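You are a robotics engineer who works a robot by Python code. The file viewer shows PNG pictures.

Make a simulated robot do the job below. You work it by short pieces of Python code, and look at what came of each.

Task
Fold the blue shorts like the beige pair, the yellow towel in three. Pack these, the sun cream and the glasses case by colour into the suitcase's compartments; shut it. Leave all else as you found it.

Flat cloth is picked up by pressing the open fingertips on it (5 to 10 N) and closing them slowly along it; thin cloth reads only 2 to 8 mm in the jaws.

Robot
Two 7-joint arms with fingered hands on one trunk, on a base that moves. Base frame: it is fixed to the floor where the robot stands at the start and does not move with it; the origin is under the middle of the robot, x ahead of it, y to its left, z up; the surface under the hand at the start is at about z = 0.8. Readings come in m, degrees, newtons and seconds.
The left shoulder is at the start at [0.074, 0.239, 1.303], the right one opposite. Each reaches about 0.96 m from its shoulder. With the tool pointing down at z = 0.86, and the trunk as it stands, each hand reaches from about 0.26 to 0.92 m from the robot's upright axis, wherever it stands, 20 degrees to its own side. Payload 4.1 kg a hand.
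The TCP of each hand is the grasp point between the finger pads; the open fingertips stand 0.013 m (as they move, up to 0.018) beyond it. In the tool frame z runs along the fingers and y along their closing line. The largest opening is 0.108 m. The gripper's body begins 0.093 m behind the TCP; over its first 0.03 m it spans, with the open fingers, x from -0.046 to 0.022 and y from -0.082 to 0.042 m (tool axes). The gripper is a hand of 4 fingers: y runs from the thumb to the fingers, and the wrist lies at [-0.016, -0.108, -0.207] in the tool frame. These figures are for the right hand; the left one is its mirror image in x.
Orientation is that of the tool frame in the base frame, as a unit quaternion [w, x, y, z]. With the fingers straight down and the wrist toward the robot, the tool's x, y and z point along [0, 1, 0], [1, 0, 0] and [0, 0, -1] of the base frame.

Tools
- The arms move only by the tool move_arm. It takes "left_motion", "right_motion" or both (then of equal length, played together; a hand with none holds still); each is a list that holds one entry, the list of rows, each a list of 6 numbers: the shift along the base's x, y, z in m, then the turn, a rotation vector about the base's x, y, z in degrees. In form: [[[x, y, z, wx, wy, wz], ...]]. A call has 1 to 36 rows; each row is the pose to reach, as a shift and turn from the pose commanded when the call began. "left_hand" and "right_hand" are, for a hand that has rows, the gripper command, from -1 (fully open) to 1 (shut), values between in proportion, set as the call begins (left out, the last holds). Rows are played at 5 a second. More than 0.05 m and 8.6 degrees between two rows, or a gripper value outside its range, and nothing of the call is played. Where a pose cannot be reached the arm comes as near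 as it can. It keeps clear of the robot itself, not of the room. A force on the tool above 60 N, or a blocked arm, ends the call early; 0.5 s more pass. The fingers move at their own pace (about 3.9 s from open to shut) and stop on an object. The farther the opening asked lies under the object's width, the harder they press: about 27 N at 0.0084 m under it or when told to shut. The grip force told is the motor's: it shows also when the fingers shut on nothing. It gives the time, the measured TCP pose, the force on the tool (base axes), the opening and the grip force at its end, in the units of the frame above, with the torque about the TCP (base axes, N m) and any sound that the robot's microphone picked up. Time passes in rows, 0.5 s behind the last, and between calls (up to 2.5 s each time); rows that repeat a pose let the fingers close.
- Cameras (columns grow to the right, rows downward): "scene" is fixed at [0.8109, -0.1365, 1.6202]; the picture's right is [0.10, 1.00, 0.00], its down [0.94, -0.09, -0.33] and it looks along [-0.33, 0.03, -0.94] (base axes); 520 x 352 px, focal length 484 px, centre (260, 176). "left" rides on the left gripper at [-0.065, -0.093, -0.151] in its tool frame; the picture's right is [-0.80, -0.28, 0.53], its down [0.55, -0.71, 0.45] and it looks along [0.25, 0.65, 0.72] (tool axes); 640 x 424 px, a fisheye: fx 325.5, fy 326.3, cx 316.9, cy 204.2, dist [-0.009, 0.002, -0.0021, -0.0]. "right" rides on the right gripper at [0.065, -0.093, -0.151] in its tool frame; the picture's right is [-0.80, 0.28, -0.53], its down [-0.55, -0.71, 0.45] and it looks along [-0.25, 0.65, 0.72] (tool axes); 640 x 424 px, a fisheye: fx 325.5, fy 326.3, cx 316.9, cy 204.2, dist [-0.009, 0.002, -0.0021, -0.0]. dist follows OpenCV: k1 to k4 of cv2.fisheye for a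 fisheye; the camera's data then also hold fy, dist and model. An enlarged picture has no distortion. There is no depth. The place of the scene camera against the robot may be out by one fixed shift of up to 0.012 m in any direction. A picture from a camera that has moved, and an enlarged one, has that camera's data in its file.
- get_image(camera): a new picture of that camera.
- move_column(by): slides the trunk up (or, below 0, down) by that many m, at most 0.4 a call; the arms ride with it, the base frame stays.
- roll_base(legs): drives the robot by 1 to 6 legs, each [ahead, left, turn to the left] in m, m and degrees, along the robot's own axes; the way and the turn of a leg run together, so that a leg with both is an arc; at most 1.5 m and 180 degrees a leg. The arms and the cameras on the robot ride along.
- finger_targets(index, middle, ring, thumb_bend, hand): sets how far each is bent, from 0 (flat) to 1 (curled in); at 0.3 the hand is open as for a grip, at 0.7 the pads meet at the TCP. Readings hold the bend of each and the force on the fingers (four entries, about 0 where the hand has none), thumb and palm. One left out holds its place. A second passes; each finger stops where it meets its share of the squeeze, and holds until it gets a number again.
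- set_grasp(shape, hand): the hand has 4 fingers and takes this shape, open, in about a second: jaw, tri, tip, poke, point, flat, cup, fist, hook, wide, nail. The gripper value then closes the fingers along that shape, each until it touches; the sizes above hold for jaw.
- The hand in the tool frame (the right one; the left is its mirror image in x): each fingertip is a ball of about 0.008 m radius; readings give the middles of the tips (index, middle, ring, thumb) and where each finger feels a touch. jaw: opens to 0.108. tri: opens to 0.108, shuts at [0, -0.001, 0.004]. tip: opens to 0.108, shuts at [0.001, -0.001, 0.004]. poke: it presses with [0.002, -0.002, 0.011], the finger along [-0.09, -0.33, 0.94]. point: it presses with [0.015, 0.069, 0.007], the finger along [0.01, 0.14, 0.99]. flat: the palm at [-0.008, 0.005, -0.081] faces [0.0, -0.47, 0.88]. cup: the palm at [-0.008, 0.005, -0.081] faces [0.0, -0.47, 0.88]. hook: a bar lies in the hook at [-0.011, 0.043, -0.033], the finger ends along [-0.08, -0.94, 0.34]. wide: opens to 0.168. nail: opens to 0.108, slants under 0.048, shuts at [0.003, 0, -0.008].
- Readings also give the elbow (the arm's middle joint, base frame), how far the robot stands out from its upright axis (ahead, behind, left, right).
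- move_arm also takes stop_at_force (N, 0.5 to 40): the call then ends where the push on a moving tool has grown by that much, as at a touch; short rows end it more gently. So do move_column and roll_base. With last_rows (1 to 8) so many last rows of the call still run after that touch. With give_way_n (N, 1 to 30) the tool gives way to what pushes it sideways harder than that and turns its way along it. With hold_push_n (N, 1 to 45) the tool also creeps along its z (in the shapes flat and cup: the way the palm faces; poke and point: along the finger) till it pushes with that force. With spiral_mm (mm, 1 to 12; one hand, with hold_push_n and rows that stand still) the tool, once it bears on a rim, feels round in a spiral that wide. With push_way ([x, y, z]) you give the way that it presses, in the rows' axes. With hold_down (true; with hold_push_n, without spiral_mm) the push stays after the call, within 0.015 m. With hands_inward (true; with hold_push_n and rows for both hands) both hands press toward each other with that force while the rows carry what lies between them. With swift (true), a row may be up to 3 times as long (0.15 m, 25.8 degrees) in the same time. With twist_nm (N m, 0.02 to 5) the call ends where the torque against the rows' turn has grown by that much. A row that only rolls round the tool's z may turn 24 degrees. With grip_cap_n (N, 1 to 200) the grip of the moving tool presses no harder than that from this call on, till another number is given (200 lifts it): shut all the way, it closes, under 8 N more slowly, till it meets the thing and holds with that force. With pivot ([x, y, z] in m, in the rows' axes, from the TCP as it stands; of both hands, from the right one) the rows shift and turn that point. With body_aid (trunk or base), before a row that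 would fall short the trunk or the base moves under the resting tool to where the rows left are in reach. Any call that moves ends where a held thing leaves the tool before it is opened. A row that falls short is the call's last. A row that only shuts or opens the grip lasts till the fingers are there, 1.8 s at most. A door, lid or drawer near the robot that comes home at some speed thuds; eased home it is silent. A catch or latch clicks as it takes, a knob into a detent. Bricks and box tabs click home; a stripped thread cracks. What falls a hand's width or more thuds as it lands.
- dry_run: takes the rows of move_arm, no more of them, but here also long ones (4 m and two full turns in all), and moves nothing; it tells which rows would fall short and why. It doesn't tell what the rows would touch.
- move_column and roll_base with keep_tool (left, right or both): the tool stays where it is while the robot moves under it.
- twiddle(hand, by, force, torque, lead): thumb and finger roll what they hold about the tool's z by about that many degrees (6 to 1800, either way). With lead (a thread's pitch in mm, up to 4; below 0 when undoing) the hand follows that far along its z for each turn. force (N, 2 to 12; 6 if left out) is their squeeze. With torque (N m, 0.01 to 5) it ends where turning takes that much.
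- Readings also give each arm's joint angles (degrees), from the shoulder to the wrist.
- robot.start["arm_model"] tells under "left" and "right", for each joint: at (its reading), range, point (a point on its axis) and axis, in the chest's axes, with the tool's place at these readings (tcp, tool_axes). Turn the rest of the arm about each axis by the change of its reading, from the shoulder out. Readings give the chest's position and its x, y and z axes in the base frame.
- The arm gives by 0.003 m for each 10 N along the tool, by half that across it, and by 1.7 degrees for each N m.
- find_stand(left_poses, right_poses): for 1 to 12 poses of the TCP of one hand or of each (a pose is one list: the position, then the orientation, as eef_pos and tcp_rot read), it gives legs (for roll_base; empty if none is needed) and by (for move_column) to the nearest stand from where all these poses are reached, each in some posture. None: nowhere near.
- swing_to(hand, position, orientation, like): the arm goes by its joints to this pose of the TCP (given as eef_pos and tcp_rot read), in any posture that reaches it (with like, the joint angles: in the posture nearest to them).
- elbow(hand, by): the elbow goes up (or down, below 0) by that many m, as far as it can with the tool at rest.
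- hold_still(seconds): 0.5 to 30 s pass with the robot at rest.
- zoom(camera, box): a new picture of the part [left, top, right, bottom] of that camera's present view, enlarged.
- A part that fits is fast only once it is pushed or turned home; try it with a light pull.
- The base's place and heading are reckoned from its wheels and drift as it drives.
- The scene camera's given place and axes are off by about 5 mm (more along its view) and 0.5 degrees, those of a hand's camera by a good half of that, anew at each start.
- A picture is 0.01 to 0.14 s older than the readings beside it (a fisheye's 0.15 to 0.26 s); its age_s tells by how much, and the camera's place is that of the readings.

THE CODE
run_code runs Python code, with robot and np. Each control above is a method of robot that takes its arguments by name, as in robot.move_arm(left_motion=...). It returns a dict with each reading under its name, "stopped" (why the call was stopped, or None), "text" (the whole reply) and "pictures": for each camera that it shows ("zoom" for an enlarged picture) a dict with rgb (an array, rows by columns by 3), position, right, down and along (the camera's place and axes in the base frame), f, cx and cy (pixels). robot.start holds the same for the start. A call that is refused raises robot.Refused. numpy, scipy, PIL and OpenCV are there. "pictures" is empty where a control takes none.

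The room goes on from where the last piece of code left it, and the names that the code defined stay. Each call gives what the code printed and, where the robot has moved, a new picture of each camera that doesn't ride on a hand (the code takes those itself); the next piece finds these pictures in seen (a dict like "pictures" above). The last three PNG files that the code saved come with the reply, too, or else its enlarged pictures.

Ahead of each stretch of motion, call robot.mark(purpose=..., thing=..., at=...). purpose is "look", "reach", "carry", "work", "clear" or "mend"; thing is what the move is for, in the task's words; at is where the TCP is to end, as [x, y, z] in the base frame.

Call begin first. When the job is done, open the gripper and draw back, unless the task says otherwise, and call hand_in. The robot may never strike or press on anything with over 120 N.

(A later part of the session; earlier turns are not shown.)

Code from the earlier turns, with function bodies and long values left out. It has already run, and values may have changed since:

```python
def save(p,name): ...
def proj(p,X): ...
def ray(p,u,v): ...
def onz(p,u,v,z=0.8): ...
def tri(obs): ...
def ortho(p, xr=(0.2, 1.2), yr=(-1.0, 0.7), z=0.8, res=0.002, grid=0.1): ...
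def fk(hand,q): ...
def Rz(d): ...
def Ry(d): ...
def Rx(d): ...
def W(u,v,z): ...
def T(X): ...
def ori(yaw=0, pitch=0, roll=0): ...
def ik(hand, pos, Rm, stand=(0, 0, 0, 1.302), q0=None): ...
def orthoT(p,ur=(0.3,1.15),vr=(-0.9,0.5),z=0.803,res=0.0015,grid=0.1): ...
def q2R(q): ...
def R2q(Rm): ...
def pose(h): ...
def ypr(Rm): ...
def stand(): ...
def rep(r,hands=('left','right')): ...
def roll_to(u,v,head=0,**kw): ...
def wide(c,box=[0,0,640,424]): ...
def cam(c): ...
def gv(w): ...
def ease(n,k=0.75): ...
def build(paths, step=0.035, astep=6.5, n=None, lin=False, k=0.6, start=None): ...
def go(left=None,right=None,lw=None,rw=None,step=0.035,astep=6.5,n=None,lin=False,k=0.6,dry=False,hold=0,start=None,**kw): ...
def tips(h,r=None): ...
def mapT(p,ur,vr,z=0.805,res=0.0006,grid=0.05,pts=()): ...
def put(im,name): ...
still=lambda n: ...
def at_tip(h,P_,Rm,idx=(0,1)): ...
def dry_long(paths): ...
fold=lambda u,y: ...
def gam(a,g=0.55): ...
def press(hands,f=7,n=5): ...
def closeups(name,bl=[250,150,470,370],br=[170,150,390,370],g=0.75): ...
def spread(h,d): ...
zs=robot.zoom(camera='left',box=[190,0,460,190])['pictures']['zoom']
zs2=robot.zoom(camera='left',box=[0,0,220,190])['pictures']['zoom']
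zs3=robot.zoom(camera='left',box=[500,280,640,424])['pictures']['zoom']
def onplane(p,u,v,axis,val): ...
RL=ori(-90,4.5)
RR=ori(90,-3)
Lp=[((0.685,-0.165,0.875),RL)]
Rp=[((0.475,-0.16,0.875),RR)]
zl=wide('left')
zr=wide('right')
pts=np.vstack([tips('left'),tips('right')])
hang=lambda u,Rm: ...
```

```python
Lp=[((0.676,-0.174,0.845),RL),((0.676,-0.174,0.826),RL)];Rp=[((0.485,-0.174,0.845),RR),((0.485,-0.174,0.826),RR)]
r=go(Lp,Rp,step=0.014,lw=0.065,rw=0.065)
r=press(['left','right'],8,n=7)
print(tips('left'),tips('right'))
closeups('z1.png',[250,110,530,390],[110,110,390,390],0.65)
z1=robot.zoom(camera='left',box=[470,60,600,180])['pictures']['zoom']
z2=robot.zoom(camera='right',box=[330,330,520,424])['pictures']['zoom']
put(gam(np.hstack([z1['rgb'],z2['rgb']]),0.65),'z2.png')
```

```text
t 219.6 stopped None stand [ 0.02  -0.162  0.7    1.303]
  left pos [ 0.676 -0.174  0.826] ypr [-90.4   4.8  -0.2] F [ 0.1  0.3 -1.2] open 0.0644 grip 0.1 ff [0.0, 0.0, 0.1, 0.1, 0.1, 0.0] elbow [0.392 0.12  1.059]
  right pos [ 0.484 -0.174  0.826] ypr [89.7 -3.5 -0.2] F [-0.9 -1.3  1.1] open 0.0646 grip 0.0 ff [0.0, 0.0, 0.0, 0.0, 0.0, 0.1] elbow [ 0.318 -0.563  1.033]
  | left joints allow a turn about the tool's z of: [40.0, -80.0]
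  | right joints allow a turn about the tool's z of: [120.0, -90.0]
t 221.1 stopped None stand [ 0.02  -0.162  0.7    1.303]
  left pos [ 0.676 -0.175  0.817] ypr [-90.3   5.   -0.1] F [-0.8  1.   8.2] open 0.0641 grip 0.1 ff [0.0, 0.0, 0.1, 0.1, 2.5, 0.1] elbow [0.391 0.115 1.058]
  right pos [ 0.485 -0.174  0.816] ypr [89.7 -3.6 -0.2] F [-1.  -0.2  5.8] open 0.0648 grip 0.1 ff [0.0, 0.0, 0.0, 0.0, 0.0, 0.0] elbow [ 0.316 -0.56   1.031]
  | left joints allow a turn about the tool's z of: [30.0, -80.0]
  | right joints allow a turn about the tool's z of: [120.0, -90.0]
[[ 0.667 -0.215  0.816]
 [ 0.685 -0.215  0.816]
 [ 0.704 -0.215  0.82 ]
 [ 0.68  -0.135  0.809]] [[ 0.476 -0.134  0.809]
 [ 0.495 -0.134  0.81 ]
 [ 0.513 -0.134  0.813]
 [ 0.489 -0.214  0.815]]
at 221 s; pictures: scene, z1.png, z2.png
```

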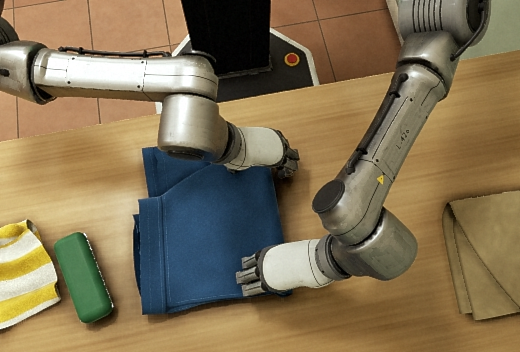

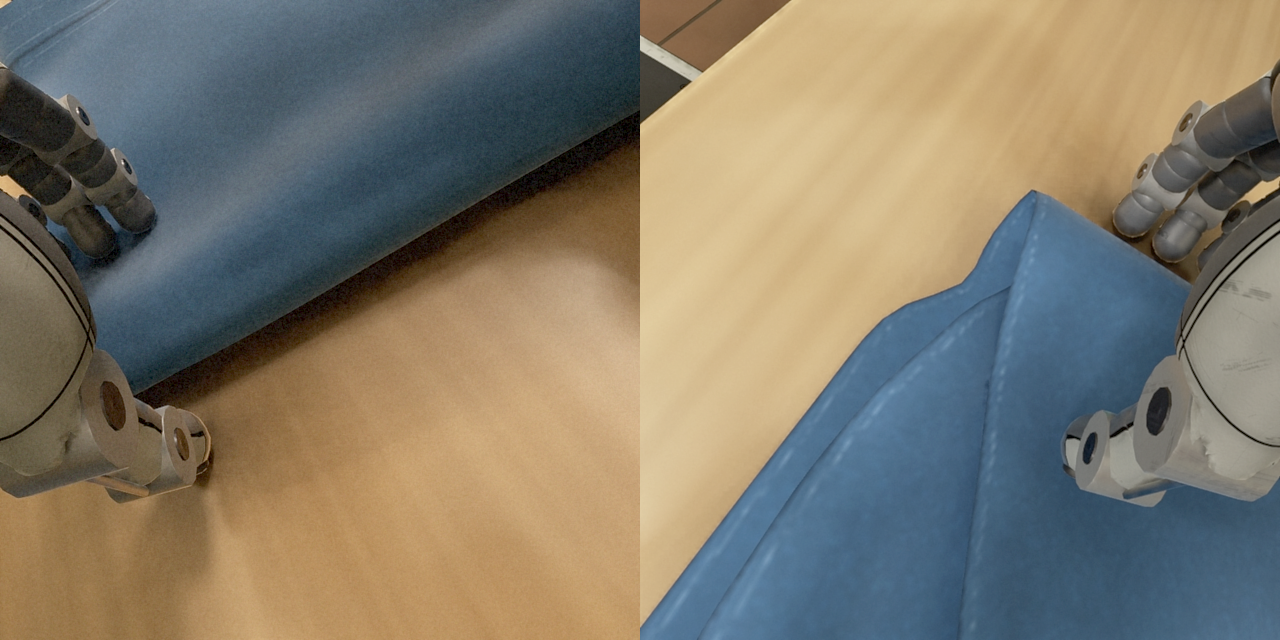

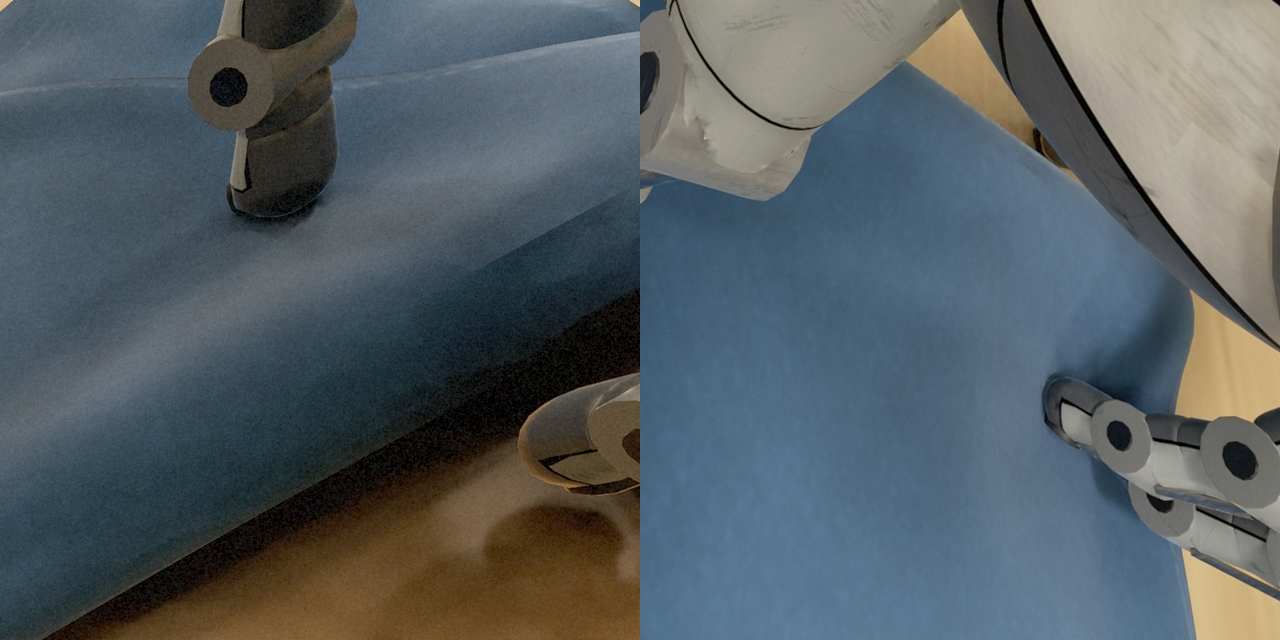

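```python
robot.mark(purpose='work',thing='blue shorts',at=W(0.485,-0.174,0.816).tolist())
r=rep(robot.move_arm(left_motion=still(10),right_motion=still(10),left_hand=1,right_hand=1,hold_push_n=8))
print(tips('left'),tips('right'))
closeups('z1.png',[250,110,530,390],[110,110,390,390],0.65)
z1=robot.zoom(camera='left',box=[470,40,620,180])['pictures']['zoom']
z2=robot.zoom(camera='right',box=[330,330,520,424])['pictures']['zoom']
put(gam(np.hstack([z1['rgb'],z2['rgb']]),0.65),'z2.png')
```

```text
t 226.5 stopped None stand [ 0.02  -0.162  0.7    1.303]
  left pos [ 0.675 -0.177  0.817] ypr [-90.7   5.3  -0. ] F [-1.9 -1.2  7.3] open 0.0221 grip 27.1 ff [0.0, 0.0, 0.0, 0.0, 0.1, 0.0] elbow [0.391 0.114 1.057]
  right pos [ 0.486 -0.176  0.82 ] ypr [89.7 -3.7 -0.4] F [ 0.8 -3.3  8.3] open 0.0 grip 27.2 ff [0.1, 0.1, 0.1, 0.0, 0.0, 0.0] elbow [ 0.318 -0.561  1.032]
  | left joints allow a turn about the tool's z of: [30.0, -80.0]
  | right joints allow a turn about the tool's z of: [120.0, -90.0]
[[ 0.667 -0.2    0.816]
 [ 0.685 -0.201  0.816]
 [ 0.702 -0.197  0.819]
 [ 0.672 -0.18   0.819]] [[ 0.478 -0.18   0.818]
 [ 0.494 -0.178  0.816]
 [ 0.513 -0.176  0.82 ]
 [ 0.488 -0.202  0.818]]
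at 226 s; pictures: scene, z1.png, z2.png
```

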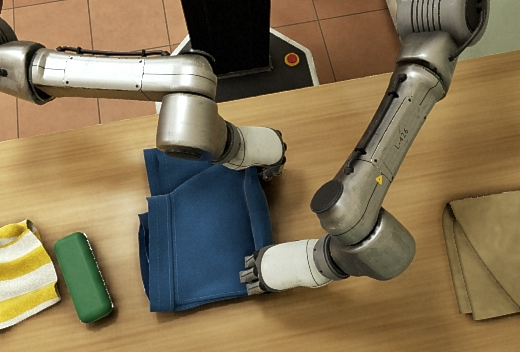

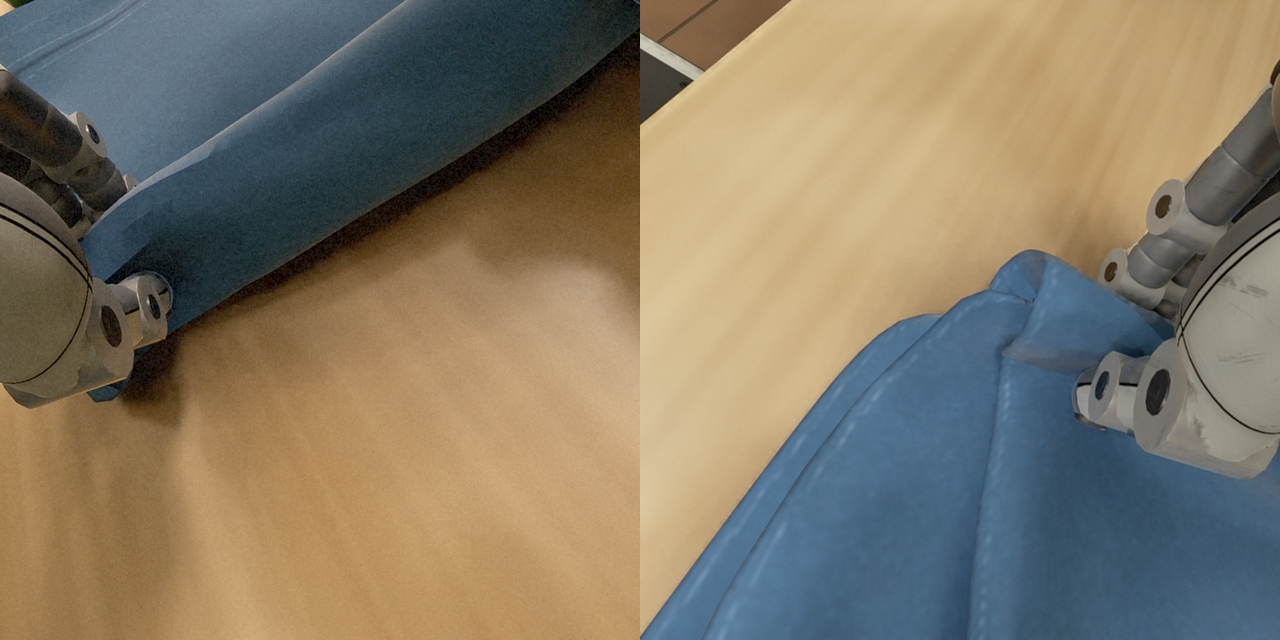

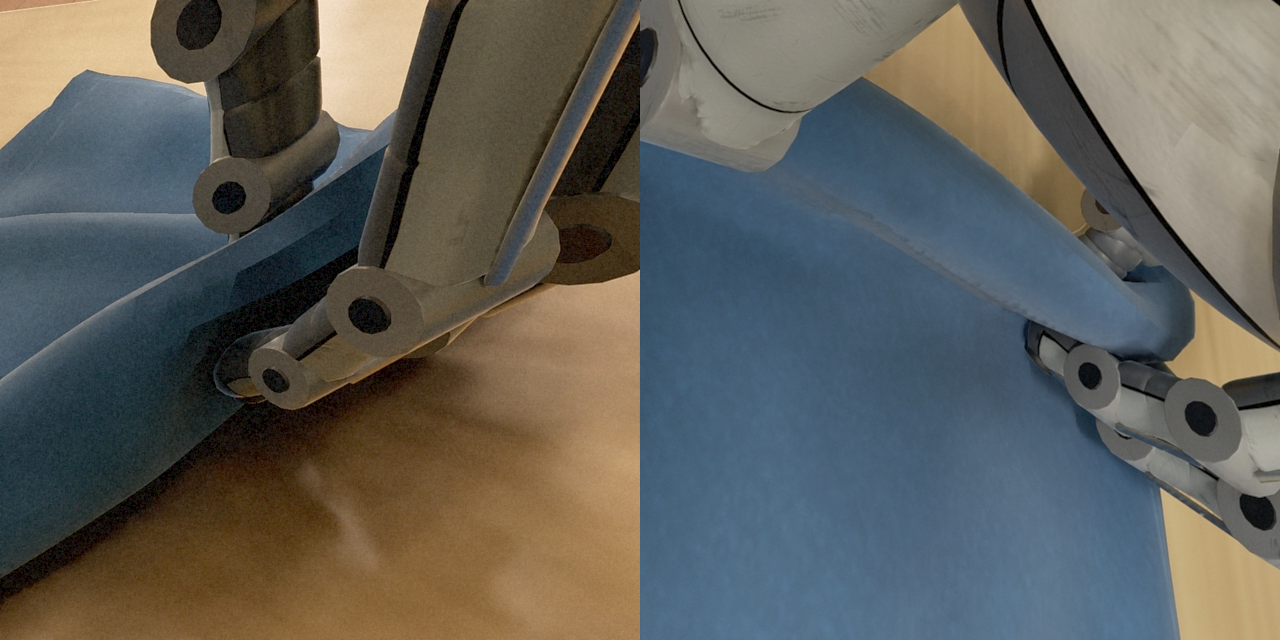

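```python
robot.mark(purpose='carry',thing='blue shorts',at=W(0.655,-0.95,0.83).tolist())
Lp=[((0.675,-0.18,0.85),ori(-90,4)),((0.675,-0.205,0.91),ori(-90,3))];Rp=[((0.486,-0.179,0.853),ori(90,-3)),((0.486,-0.204,0.913),ori(90,-3))]
r=go(Lp,Rp,step=0.014)
closeups('z1.png',[250,60,600,410],[60,110,390,424],0.65)
zl=wide('left');zr=wide('right')
put(gam(np.hstack([zl['rgb'],zr['rgb']]),0.7),'z2.png')
```

```text
t 228.6 stopped None stand [ 0.02  -0.162  0.7    1.303]
  left pos [ 0.676 -0.203  0.905] ypr [-89.5   2.6  -0.3] F [-1.8 -0.  -2.1] open 0.0191 grip 26.8 ff [0.0, 0.0, 0.1, 0.0, 0.0, 0.0] elbow [0.41  0.117 1.081]
  right pos [ 0.485 -0.204  0.91 ] ypr [90.1 -2.5  0.1] F [ 1.5 -1.  -1.2] open 0.0 grip 27.2 ff [0.0, 0.1, 0.1, 0.1, 0.0, 0.0] elbow [ 0.334 -0.6    1.074]
  | left joints allow a turn about the tool's z of: [50.0, -70.0]
  | right joints allow a turn about the tool's z of: [120.0, -80.0]
at 229 s; pictures: scene, z1.png, z2.png
```

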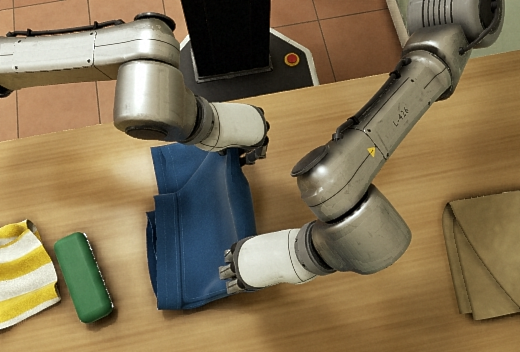

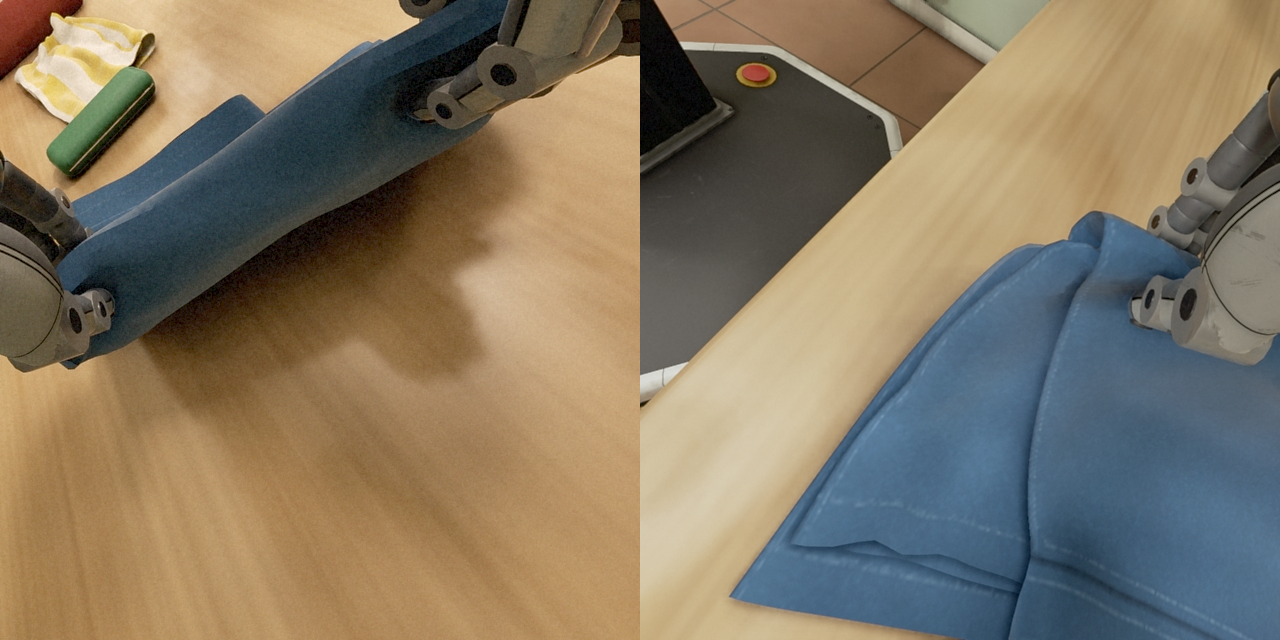

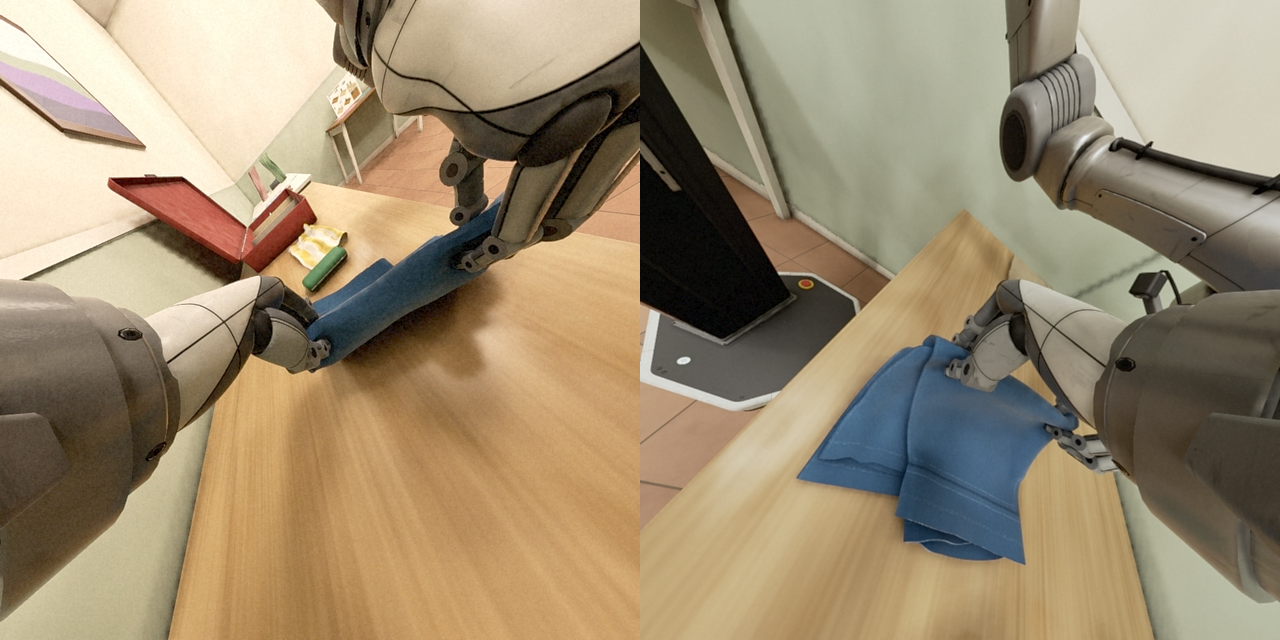

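```python
Lp=[((0.675,-0.255,1.0),ori(-90,3)),((0.675,-0.285,1.08),ori(-90,3)),((0.675,-0.29,1.165),ori(-90,3))]
Rp=[((0.486,-0.254,1.003),ori(90,-3)),((0.486,-0.284,1.083),ori(90,-3)),((0.486,-0.289,1.168),ori(90,-3))]
m=go(Lp,Rp,step=0.022,dry=True)
r=go(Lp,Rp,step=0.022)
zl=wide('left');zr=wide('right')
put(gam(np.hstack([zl['rgb'],zr['rgb']]),0.7),'z2.png')
closeups('z1.png',[250,100,600,424],[100,130,450,424],0.65)
```

```text
14 rows; every row is in reach
left fingertips at the last pose, as now bent (base frame): [[0.693, -0.246, 1.162], [0.711, -0.243, 1.163], [0.73, -0.238, 1.167], [0.697, -0.225, 1.166]]
right fingertips at the last pose, as now bent (base frame): [[0.505, -0.243, 1.165], [0.52, -0.24, 1.164], [0.54, -0.236, 1.167], [0.516, -0.263, 1.166]]
t 232.7 stopped None stand [ 0.02  -0.162  0.7    1.303]
  left pos [ 0.675 -0.291  1.165] ypr [-90.1   2.6   0.2] F [ 0.1 -0.7 -2.5] open 0.0191 grip 27.6 ff [0.0, 0.0, 0.1, 0.0, 0.1, 0.0] elbow [0.481 0.066 1.225]
  right pos [ 0.485 -0.288  1.167] ypr [90.1 -2.7  0.1] F [ 1.4 -0.5 -0.7] open 0.0 grip 27.3 ff [0.0, 0.1, 0.1, 0.0, 0.1, 0.1] elbow [ 0.368 -0.672  1.244]
  | left joints allow a turn about the tool's z of: [50.0, -80.0]
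  | right joints allow a turn about the tool's z of: [20.0, -80.0]
at 234 s; pictures: scene, z2.png, z1.png
```

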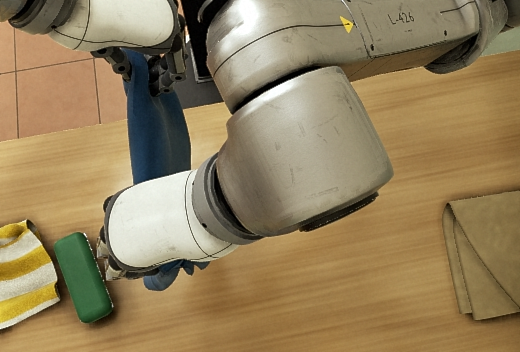

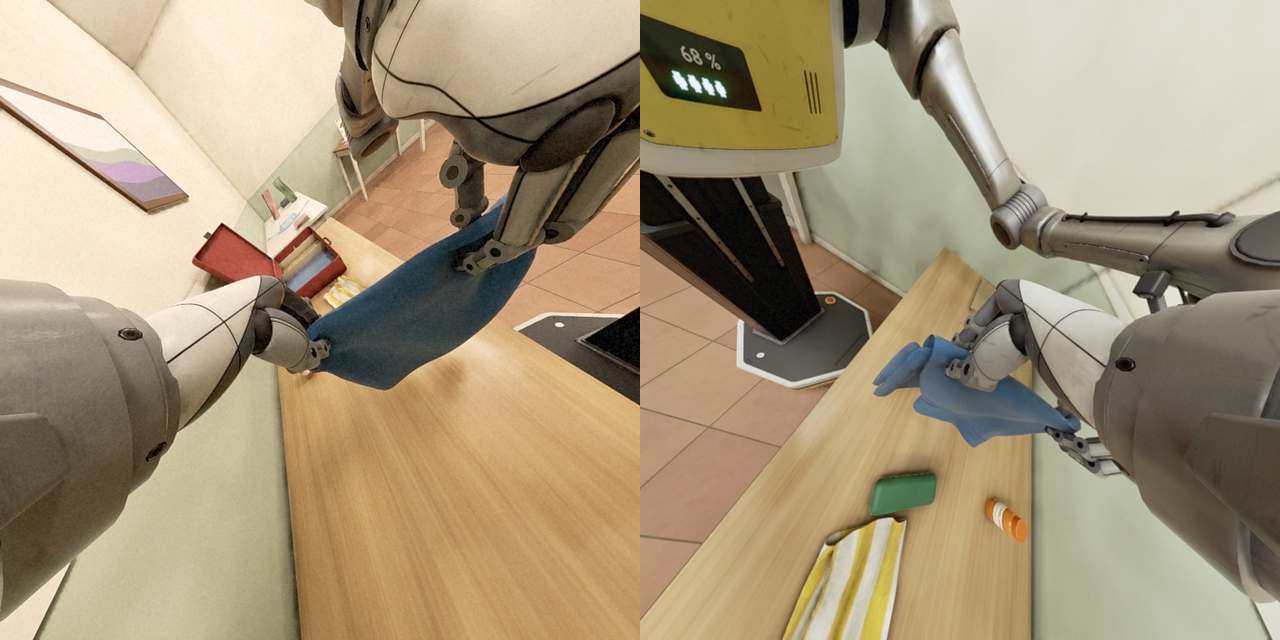

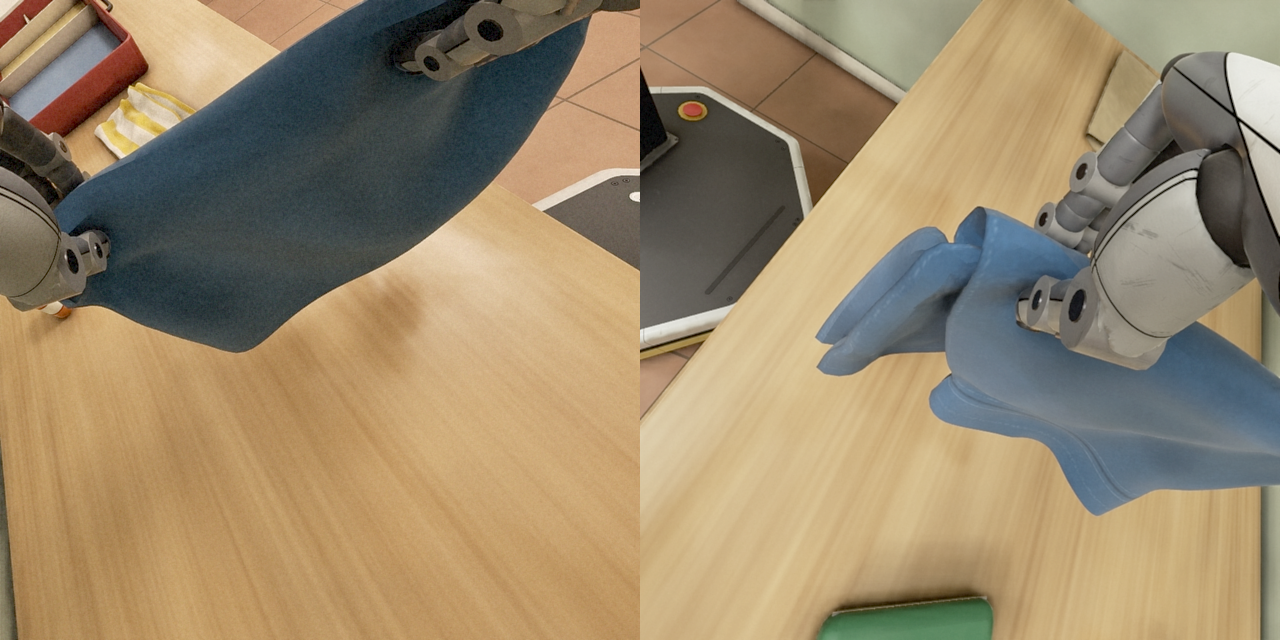

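```python
robot.mark(purpose='carry',thing='blue shorts',at=W(0.65,-0.992,0.835).tolist())
r=roll_to(0.17,-1.03,0)
zl=wide('left');zr=wide('right')
put(gam(np.hstack([zl['rgb'],zr['rgb']]),0.8),'z2.png')
put(mapT(zl,(0.45,1.05),(-1.6,-0.8),z=0.90,res=0.0008,grid=0.05),'z1.png')
put(mapT(zr,(0.45,1.05),(-1.6,-0.8),z=0.90,res=0.0008,grid=0.05),'z3.png')
```

```text
t 239.1 stopped None stand [ 0.171 -1.045  0.     1.303]
  left pos [ 0.824 -1.182  1.165] ypr [-90.8   2.6   0.2] F [-1.4  0.3 -2.5] open 0.0191 grip 27.1 ff [0.0, 0.0, 0.0, 0.0, 0.0, 0.0] elbow [ 0.634 -0.823  1.225]
  right pos [ 0.635 -1.177  1.167] ypr [89.3 -2.7  0.1] F [ 1.5 -0.7 -0.1] open 0.0 grip 27.3 ff [0.0, 0.1, 0.1, 0.0, 0.1, 0.0] elbow [ 0.513 -1.56   1.243]
at 239 s; pictures: scene, z2.png, z1.png, z3.png
```

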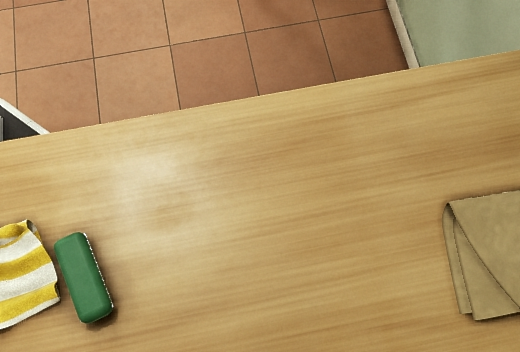

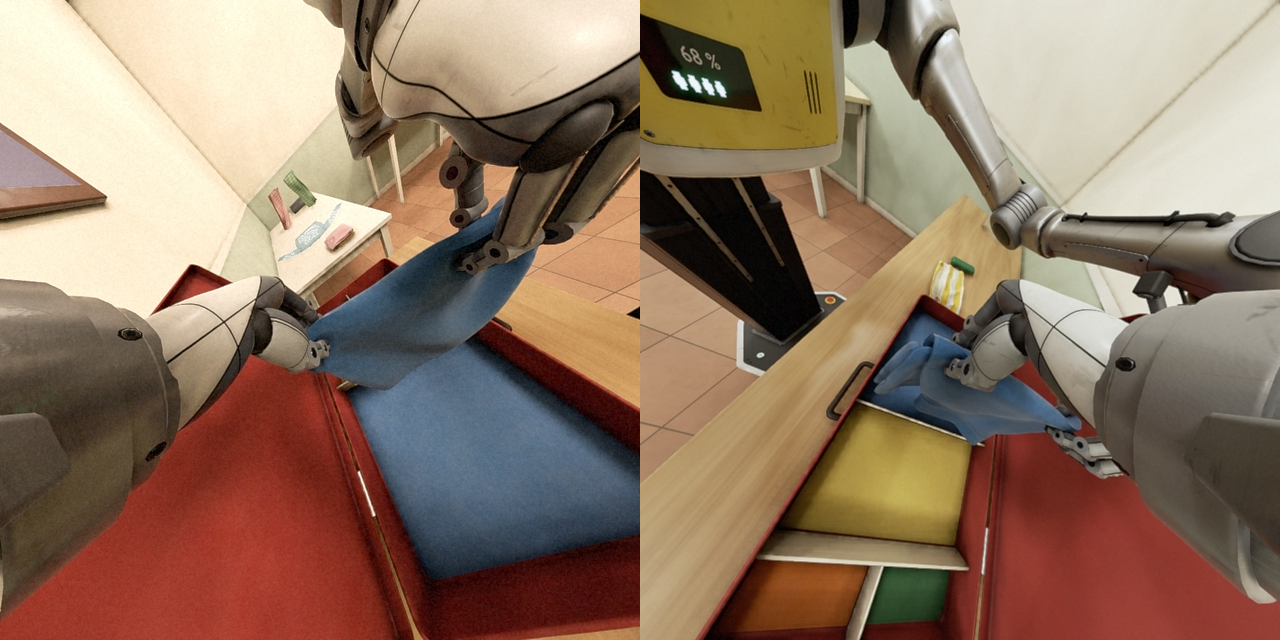

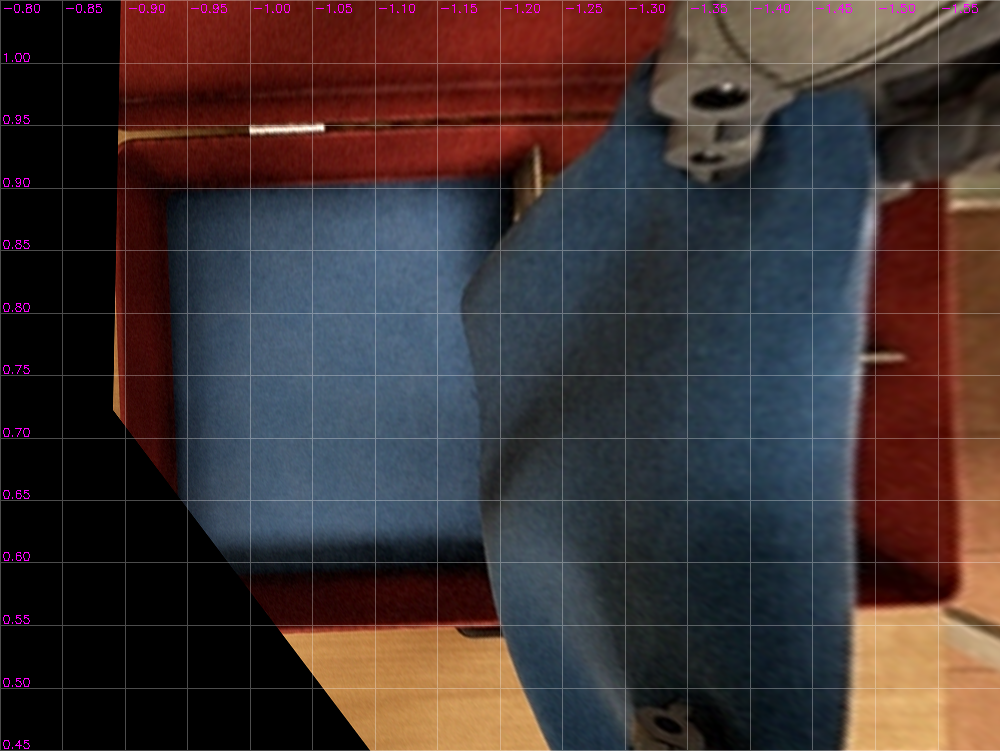

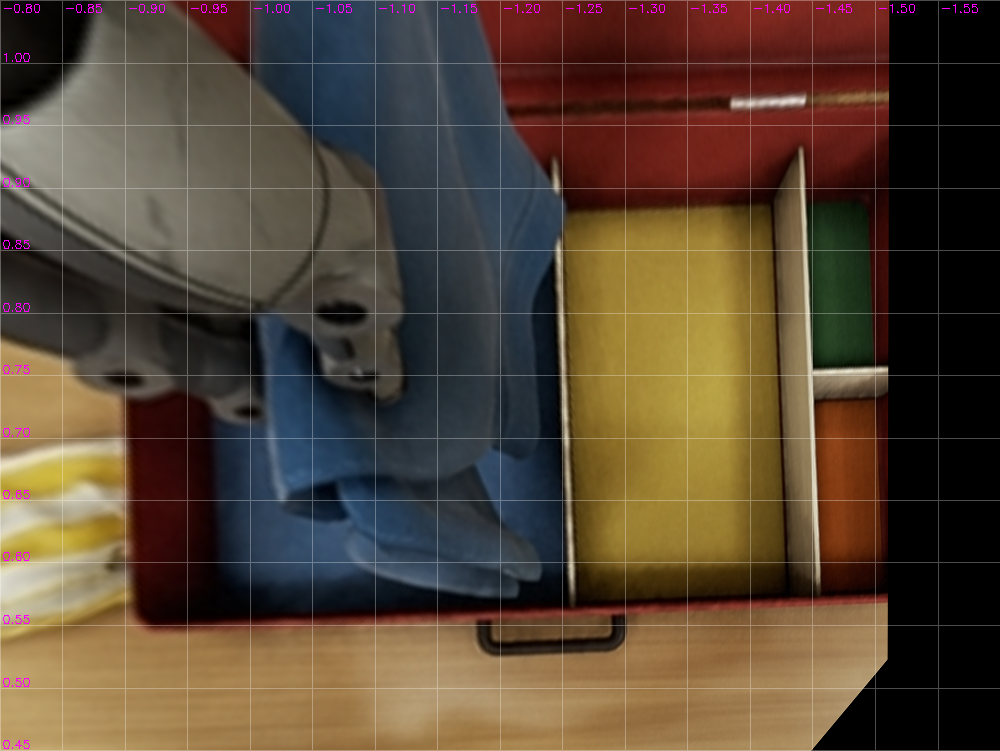

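```python
path=[(-1.14,1.10),(-1.122,1.035),(-1.07,0.945),(-1.01,0.865)]
Lp=[((0.847,v+0.004,z),ori(-88,2)) for v,z in path];Rp=[((0.658,v,z+0.002),ori(92,-3)) for v,z in path]
m=go(Lp,Rp,step=0.02,dry=True)
r=go(Lp,Rp,step=0.02)
zl=wide('left');zr=wide('right')
put(gam(np.hstack([zl['rgb'],zr['rgb']]),0.7),'z2.png')
put(gam(np.hstack([mapT(zl,(0.5,1.0),(-1.3,-0.85),z=0.815,res=0.0008),mapT(zr,(0.5,1.0),(-1.3,-0.85),z=0.815,res=0.0008)]),0.7),'z1.png')
```

```text
20 rows; every row is in reach
left fingertips at the last pose, as now bent (base frame): [[0.937, -0.941, 0.863], [0.954, -0.938, 0.863], [0.973, -0.932, 0.867], [0.94, -0.921, 0.866]]
right fingertips at the last pose, as now bent (base frame): [[0.749, -0.945, 0.865], [0.763, -0.94, 0.864], [0.783, -0.936, 0.867], [0.76, -0.964, 0.865]]
t 247.2 stopped None stand [ 0.171 -1.045  0.     1.303]
  left pos [ 0.847 -1.006  0.865] ypr [-88.2   2.1  -0. ] F [-1.6  1.2 -0.1] open 0.0191 grip 27.7 ff [0.1, 0.0, 0.2, 0.1, 0.1, 0.0] elbow [ 0.555 -0.723  1.081]
  right pos [ 0.658 -1.01   0.867] ypr [92.  -3.1 -0. ] F [ 0.7 -1.3  1.2] open 0.0 grip 27.1 ff [0.0, 0.1, 0.0, 0.1, 0.1, 0.0] elbow [ 0.515 -1.41   1.057]
  | left joints allow a turn about the tool's z of: [40.0, -70.0]
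  | right joints allow a turn about the tool's z of: [120.0, -80.0]
at 247 s; pictures: scene, z2.png, z1.png
```

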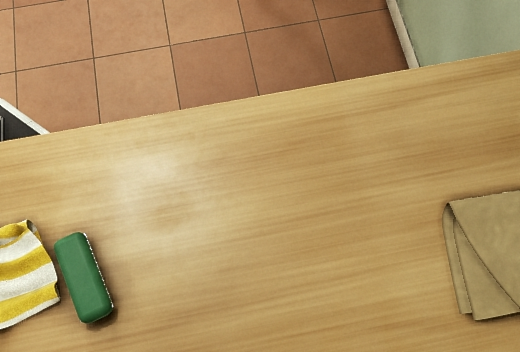

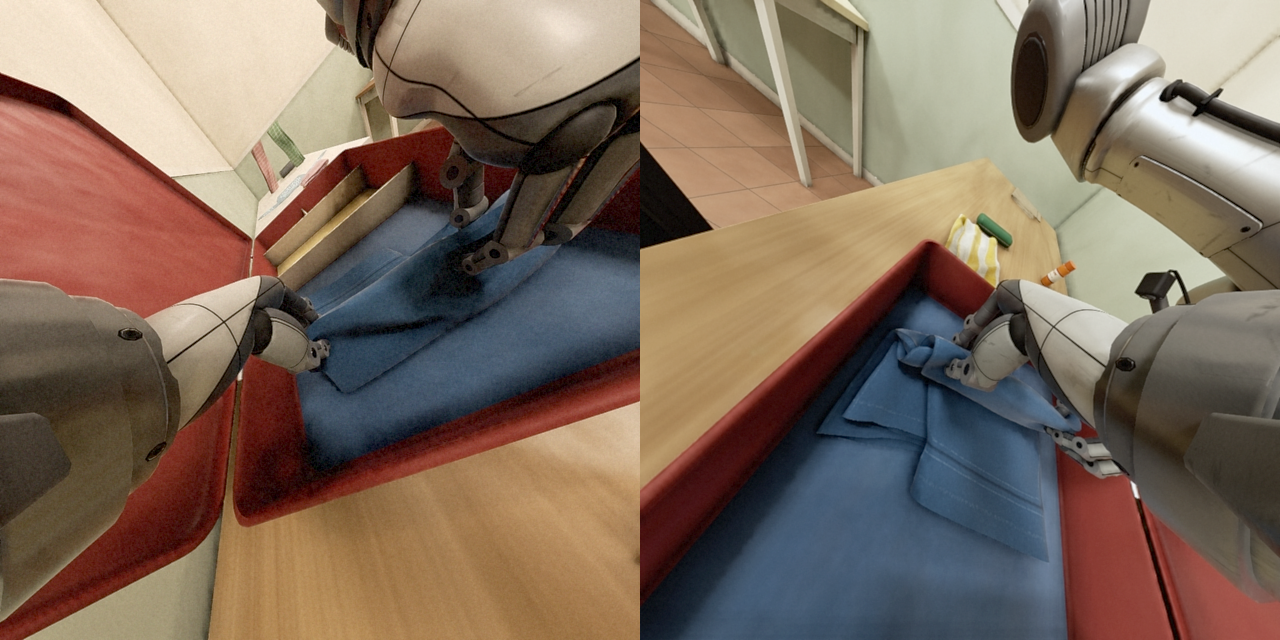

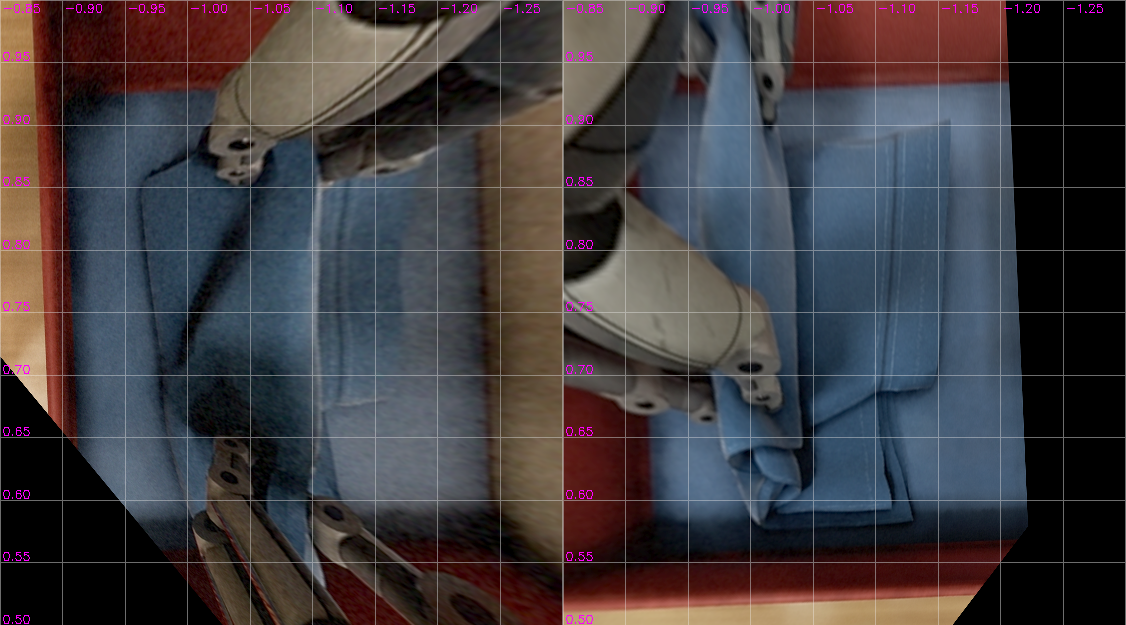

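```python
robot.mark(purpose='mend',thing='blue shorts',at=W(0.66,-1.0,0.845).tolist())
path=[(-1.055,0.94),(-1.125,1.035),(-1.172,1.058),(-1.168,1.025),(-1.10,0.95),(-1.008,0.858)]
Lp=[((0.85,v+0.004,z),ori(-88,2)) for v,z in path];Rp=[((0.661,v,z+0.002),ori(92,-3)) for v,z in path]
m=go(Lp,Rp,step=0.022,dry=True)
r=go(Lp,Rp,step=0.022)
zl=wide('left');zr=wide('right')
put(gam(np.hstack([zl['rgb'],zr['rgb']]),0.7),'z2.png')
put(gam(np.hstack([mapT(zl,(0.5,1.0),(-1.3,-0.85),z=0.815,res=0.0008),mapT(zr,(0.5,1.0),(-1.3,-0.85),z=0.815,res=0.0008)]),0.7),'z1.png')
```

```text
27 rows; every row is in reach
left fingertips at the last pose, as now bent (base frame): [[0.94, -0.939, 0.856], [0.957, -0.935, 0.856], [0.976, -0.929, 0.859], [0.943, -0.918, 0.859]]
right fingertips at the last pose, as now bent (base frame): [[0.752, -0.943, 0.858], [0.766, -0.938, 0.857], [0.786, -0.934, 0.86], [0.763, -0.961, 0.858]]
t 253.1 stopped None stand [ 0.171 -1.045  0.     1.303]
  left pos [ 0.85  -1.004  0.857] ypr [-87.8   2.2  -0. ] F [-0.5 -0.  -2. ] open 0.0191 grip 27.7 ff [0.0, 0.1, 0.0, 0.0, 0.0, 0.1] elbow [ 0.555 -0.726  1.08 ]
  right pos [ 0.661 -1.008  0.86 ] ypr [92.  -3.2  0.1] F [-1.1 -0.5  1.2] open 0.0 grip 26.8 ff [0.0, 0.0, 0.0, 0.1, 0.1, 0.1] elbow [ 0.511 -1.404  1.051]
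  | left joints allow a turn about the tool's z of: [40.0, -70.0]
  | right joints allow a turn about the tool's z of: [110.0, -80.0]
at 253 s; pictures: scene, z2.png, z1.png
```

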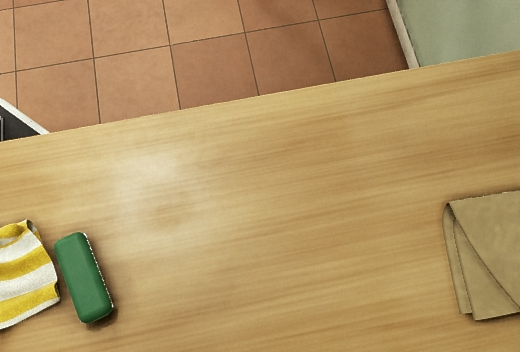

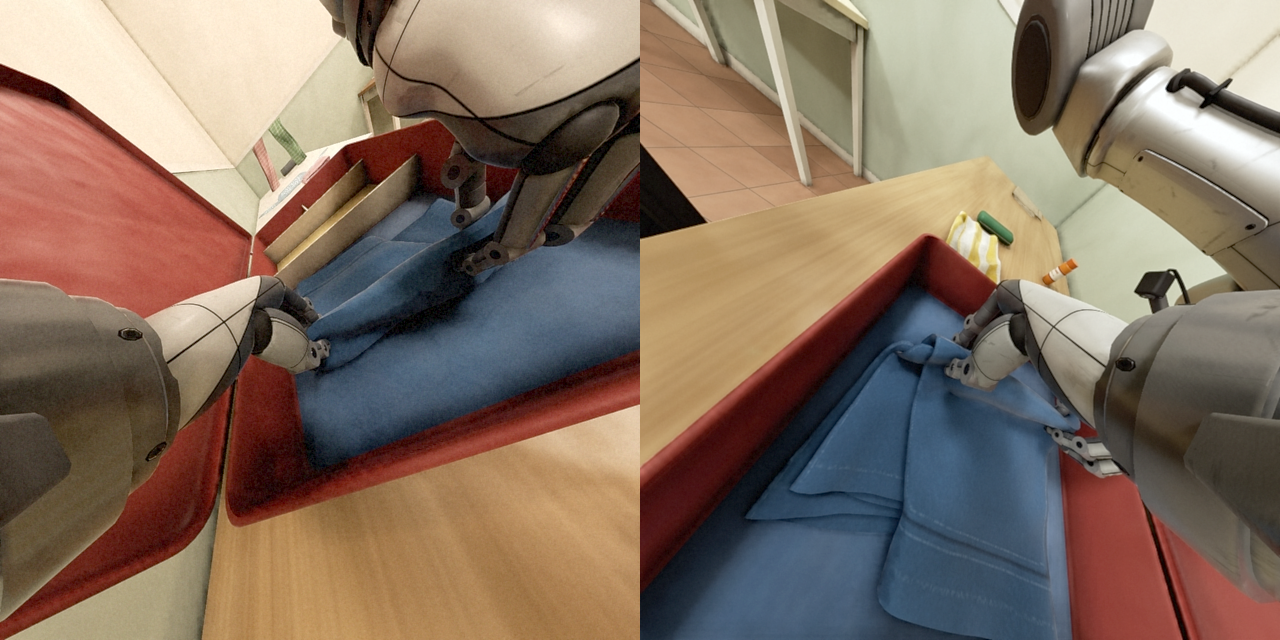

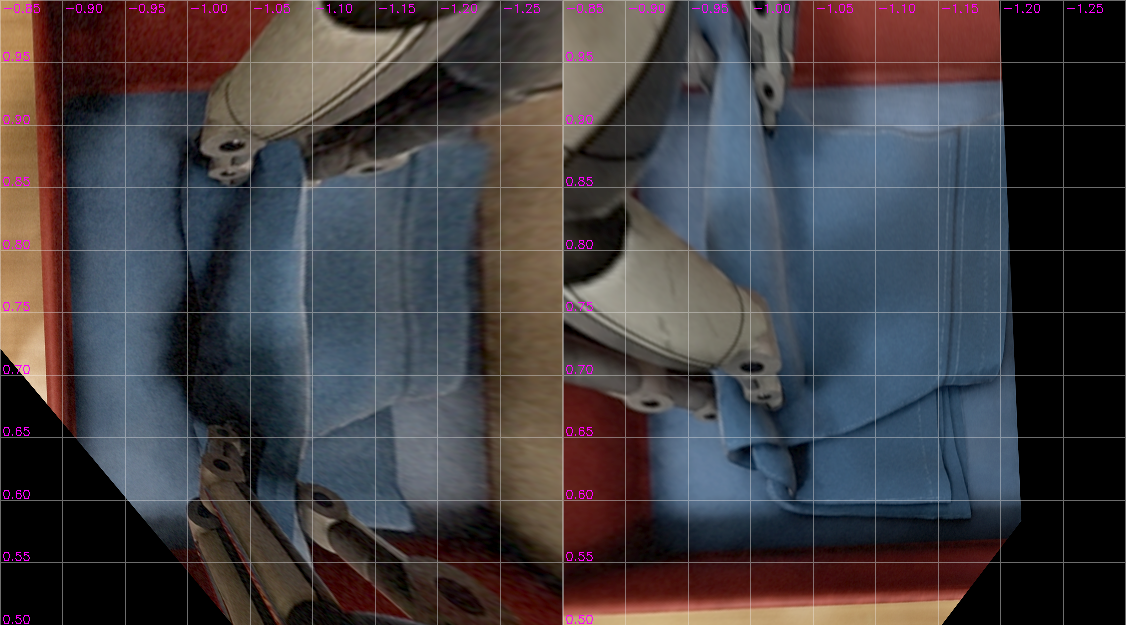

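```python
robot.mark(purpose='carry',thing='blue shorts',at=W(0.66,-0.988,0.84).tolist())
r=go([((0.85,-0.984,0.838),ori(-88,2))],[((0.661,-0.989,0.84),ori(92,-2))],step=0.01)
robot.mark(purpose='clear',thing='blue shorts',at=W(0.65,-0.99,0.95).tolist())
m=build({'left':[((0.85,-0.98,0.85),None)],'right':[((0.661,-0.985,0.852),None)]},n=4)
for k_ in m: m[k_][0]=[[0]*6]*5+m[k_][0]
r=rep(robot.move_arm(**m,left_hand=gv(0.05),right_hand=gv(0.05)))
closeups('z1.png',[250,60,600,410],[60,110,390,424],0.6)
```

```text
t 254.4 stopped None stand [ 0.171 -1.045  0.     1.303]
  left pos [ 0.85  -0.984  0.839] ypr [-87.8   1.8  -0. ] F [ 0.2 -2.  -0.6] open 0.0191 grip 27.2 ff [0.0, 0.1, 0.0, 0.0, 0.0, 0.0] elbow [ 0.549 -0.719  1.076]
  right pos [ 0.661 -0.989  0.84 ] ypr [91.9 -1.9  0.1] F [ 0.8 -0.3  1.2] open 0.0 grip 26.2 ff [0.0, 0.0, 0.0, 0.0, 0.1, 0.0] elbow [ 0.508 -1.388  1.04 ]
  | left joints allow a turn about the tool's z of: [40.0, -70.0]
  | right joints allow a turn about the tool's z of: [100.0, -90.0]
t 257.4 stopped None stand [ 0.171 -1.045  0.     1.303]
  left pos [ 0.85 -0.98  0.85] ypr [-87.8   1.7  -0. ] F [ 1.  -0.1 -0.4] open 0.0506 grip 0.0 ff [0.1, 0.1, 0.0, 0.0, 0.1, 0.1] elbow [ 0.55  -0.713  1.078]
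  right pos [ 0.661 -0.985  0.851] ypr [91.9 -2.   0. ] F [ 0.4 -0.4 -0.3] open 0.0502 grip 0.1 ff [0.0, 0.0, 0.0, 0.1, 0.1, 0.1] elbow [ 0.512 -1.386  1.043]
  | left joints allow a turn about the tool's z of: [40.0, -70.0]
  | right joints allow a turn about the tool's z of: [100.0, -80.0]
at 257 s; pictures: scene, z1.png
```

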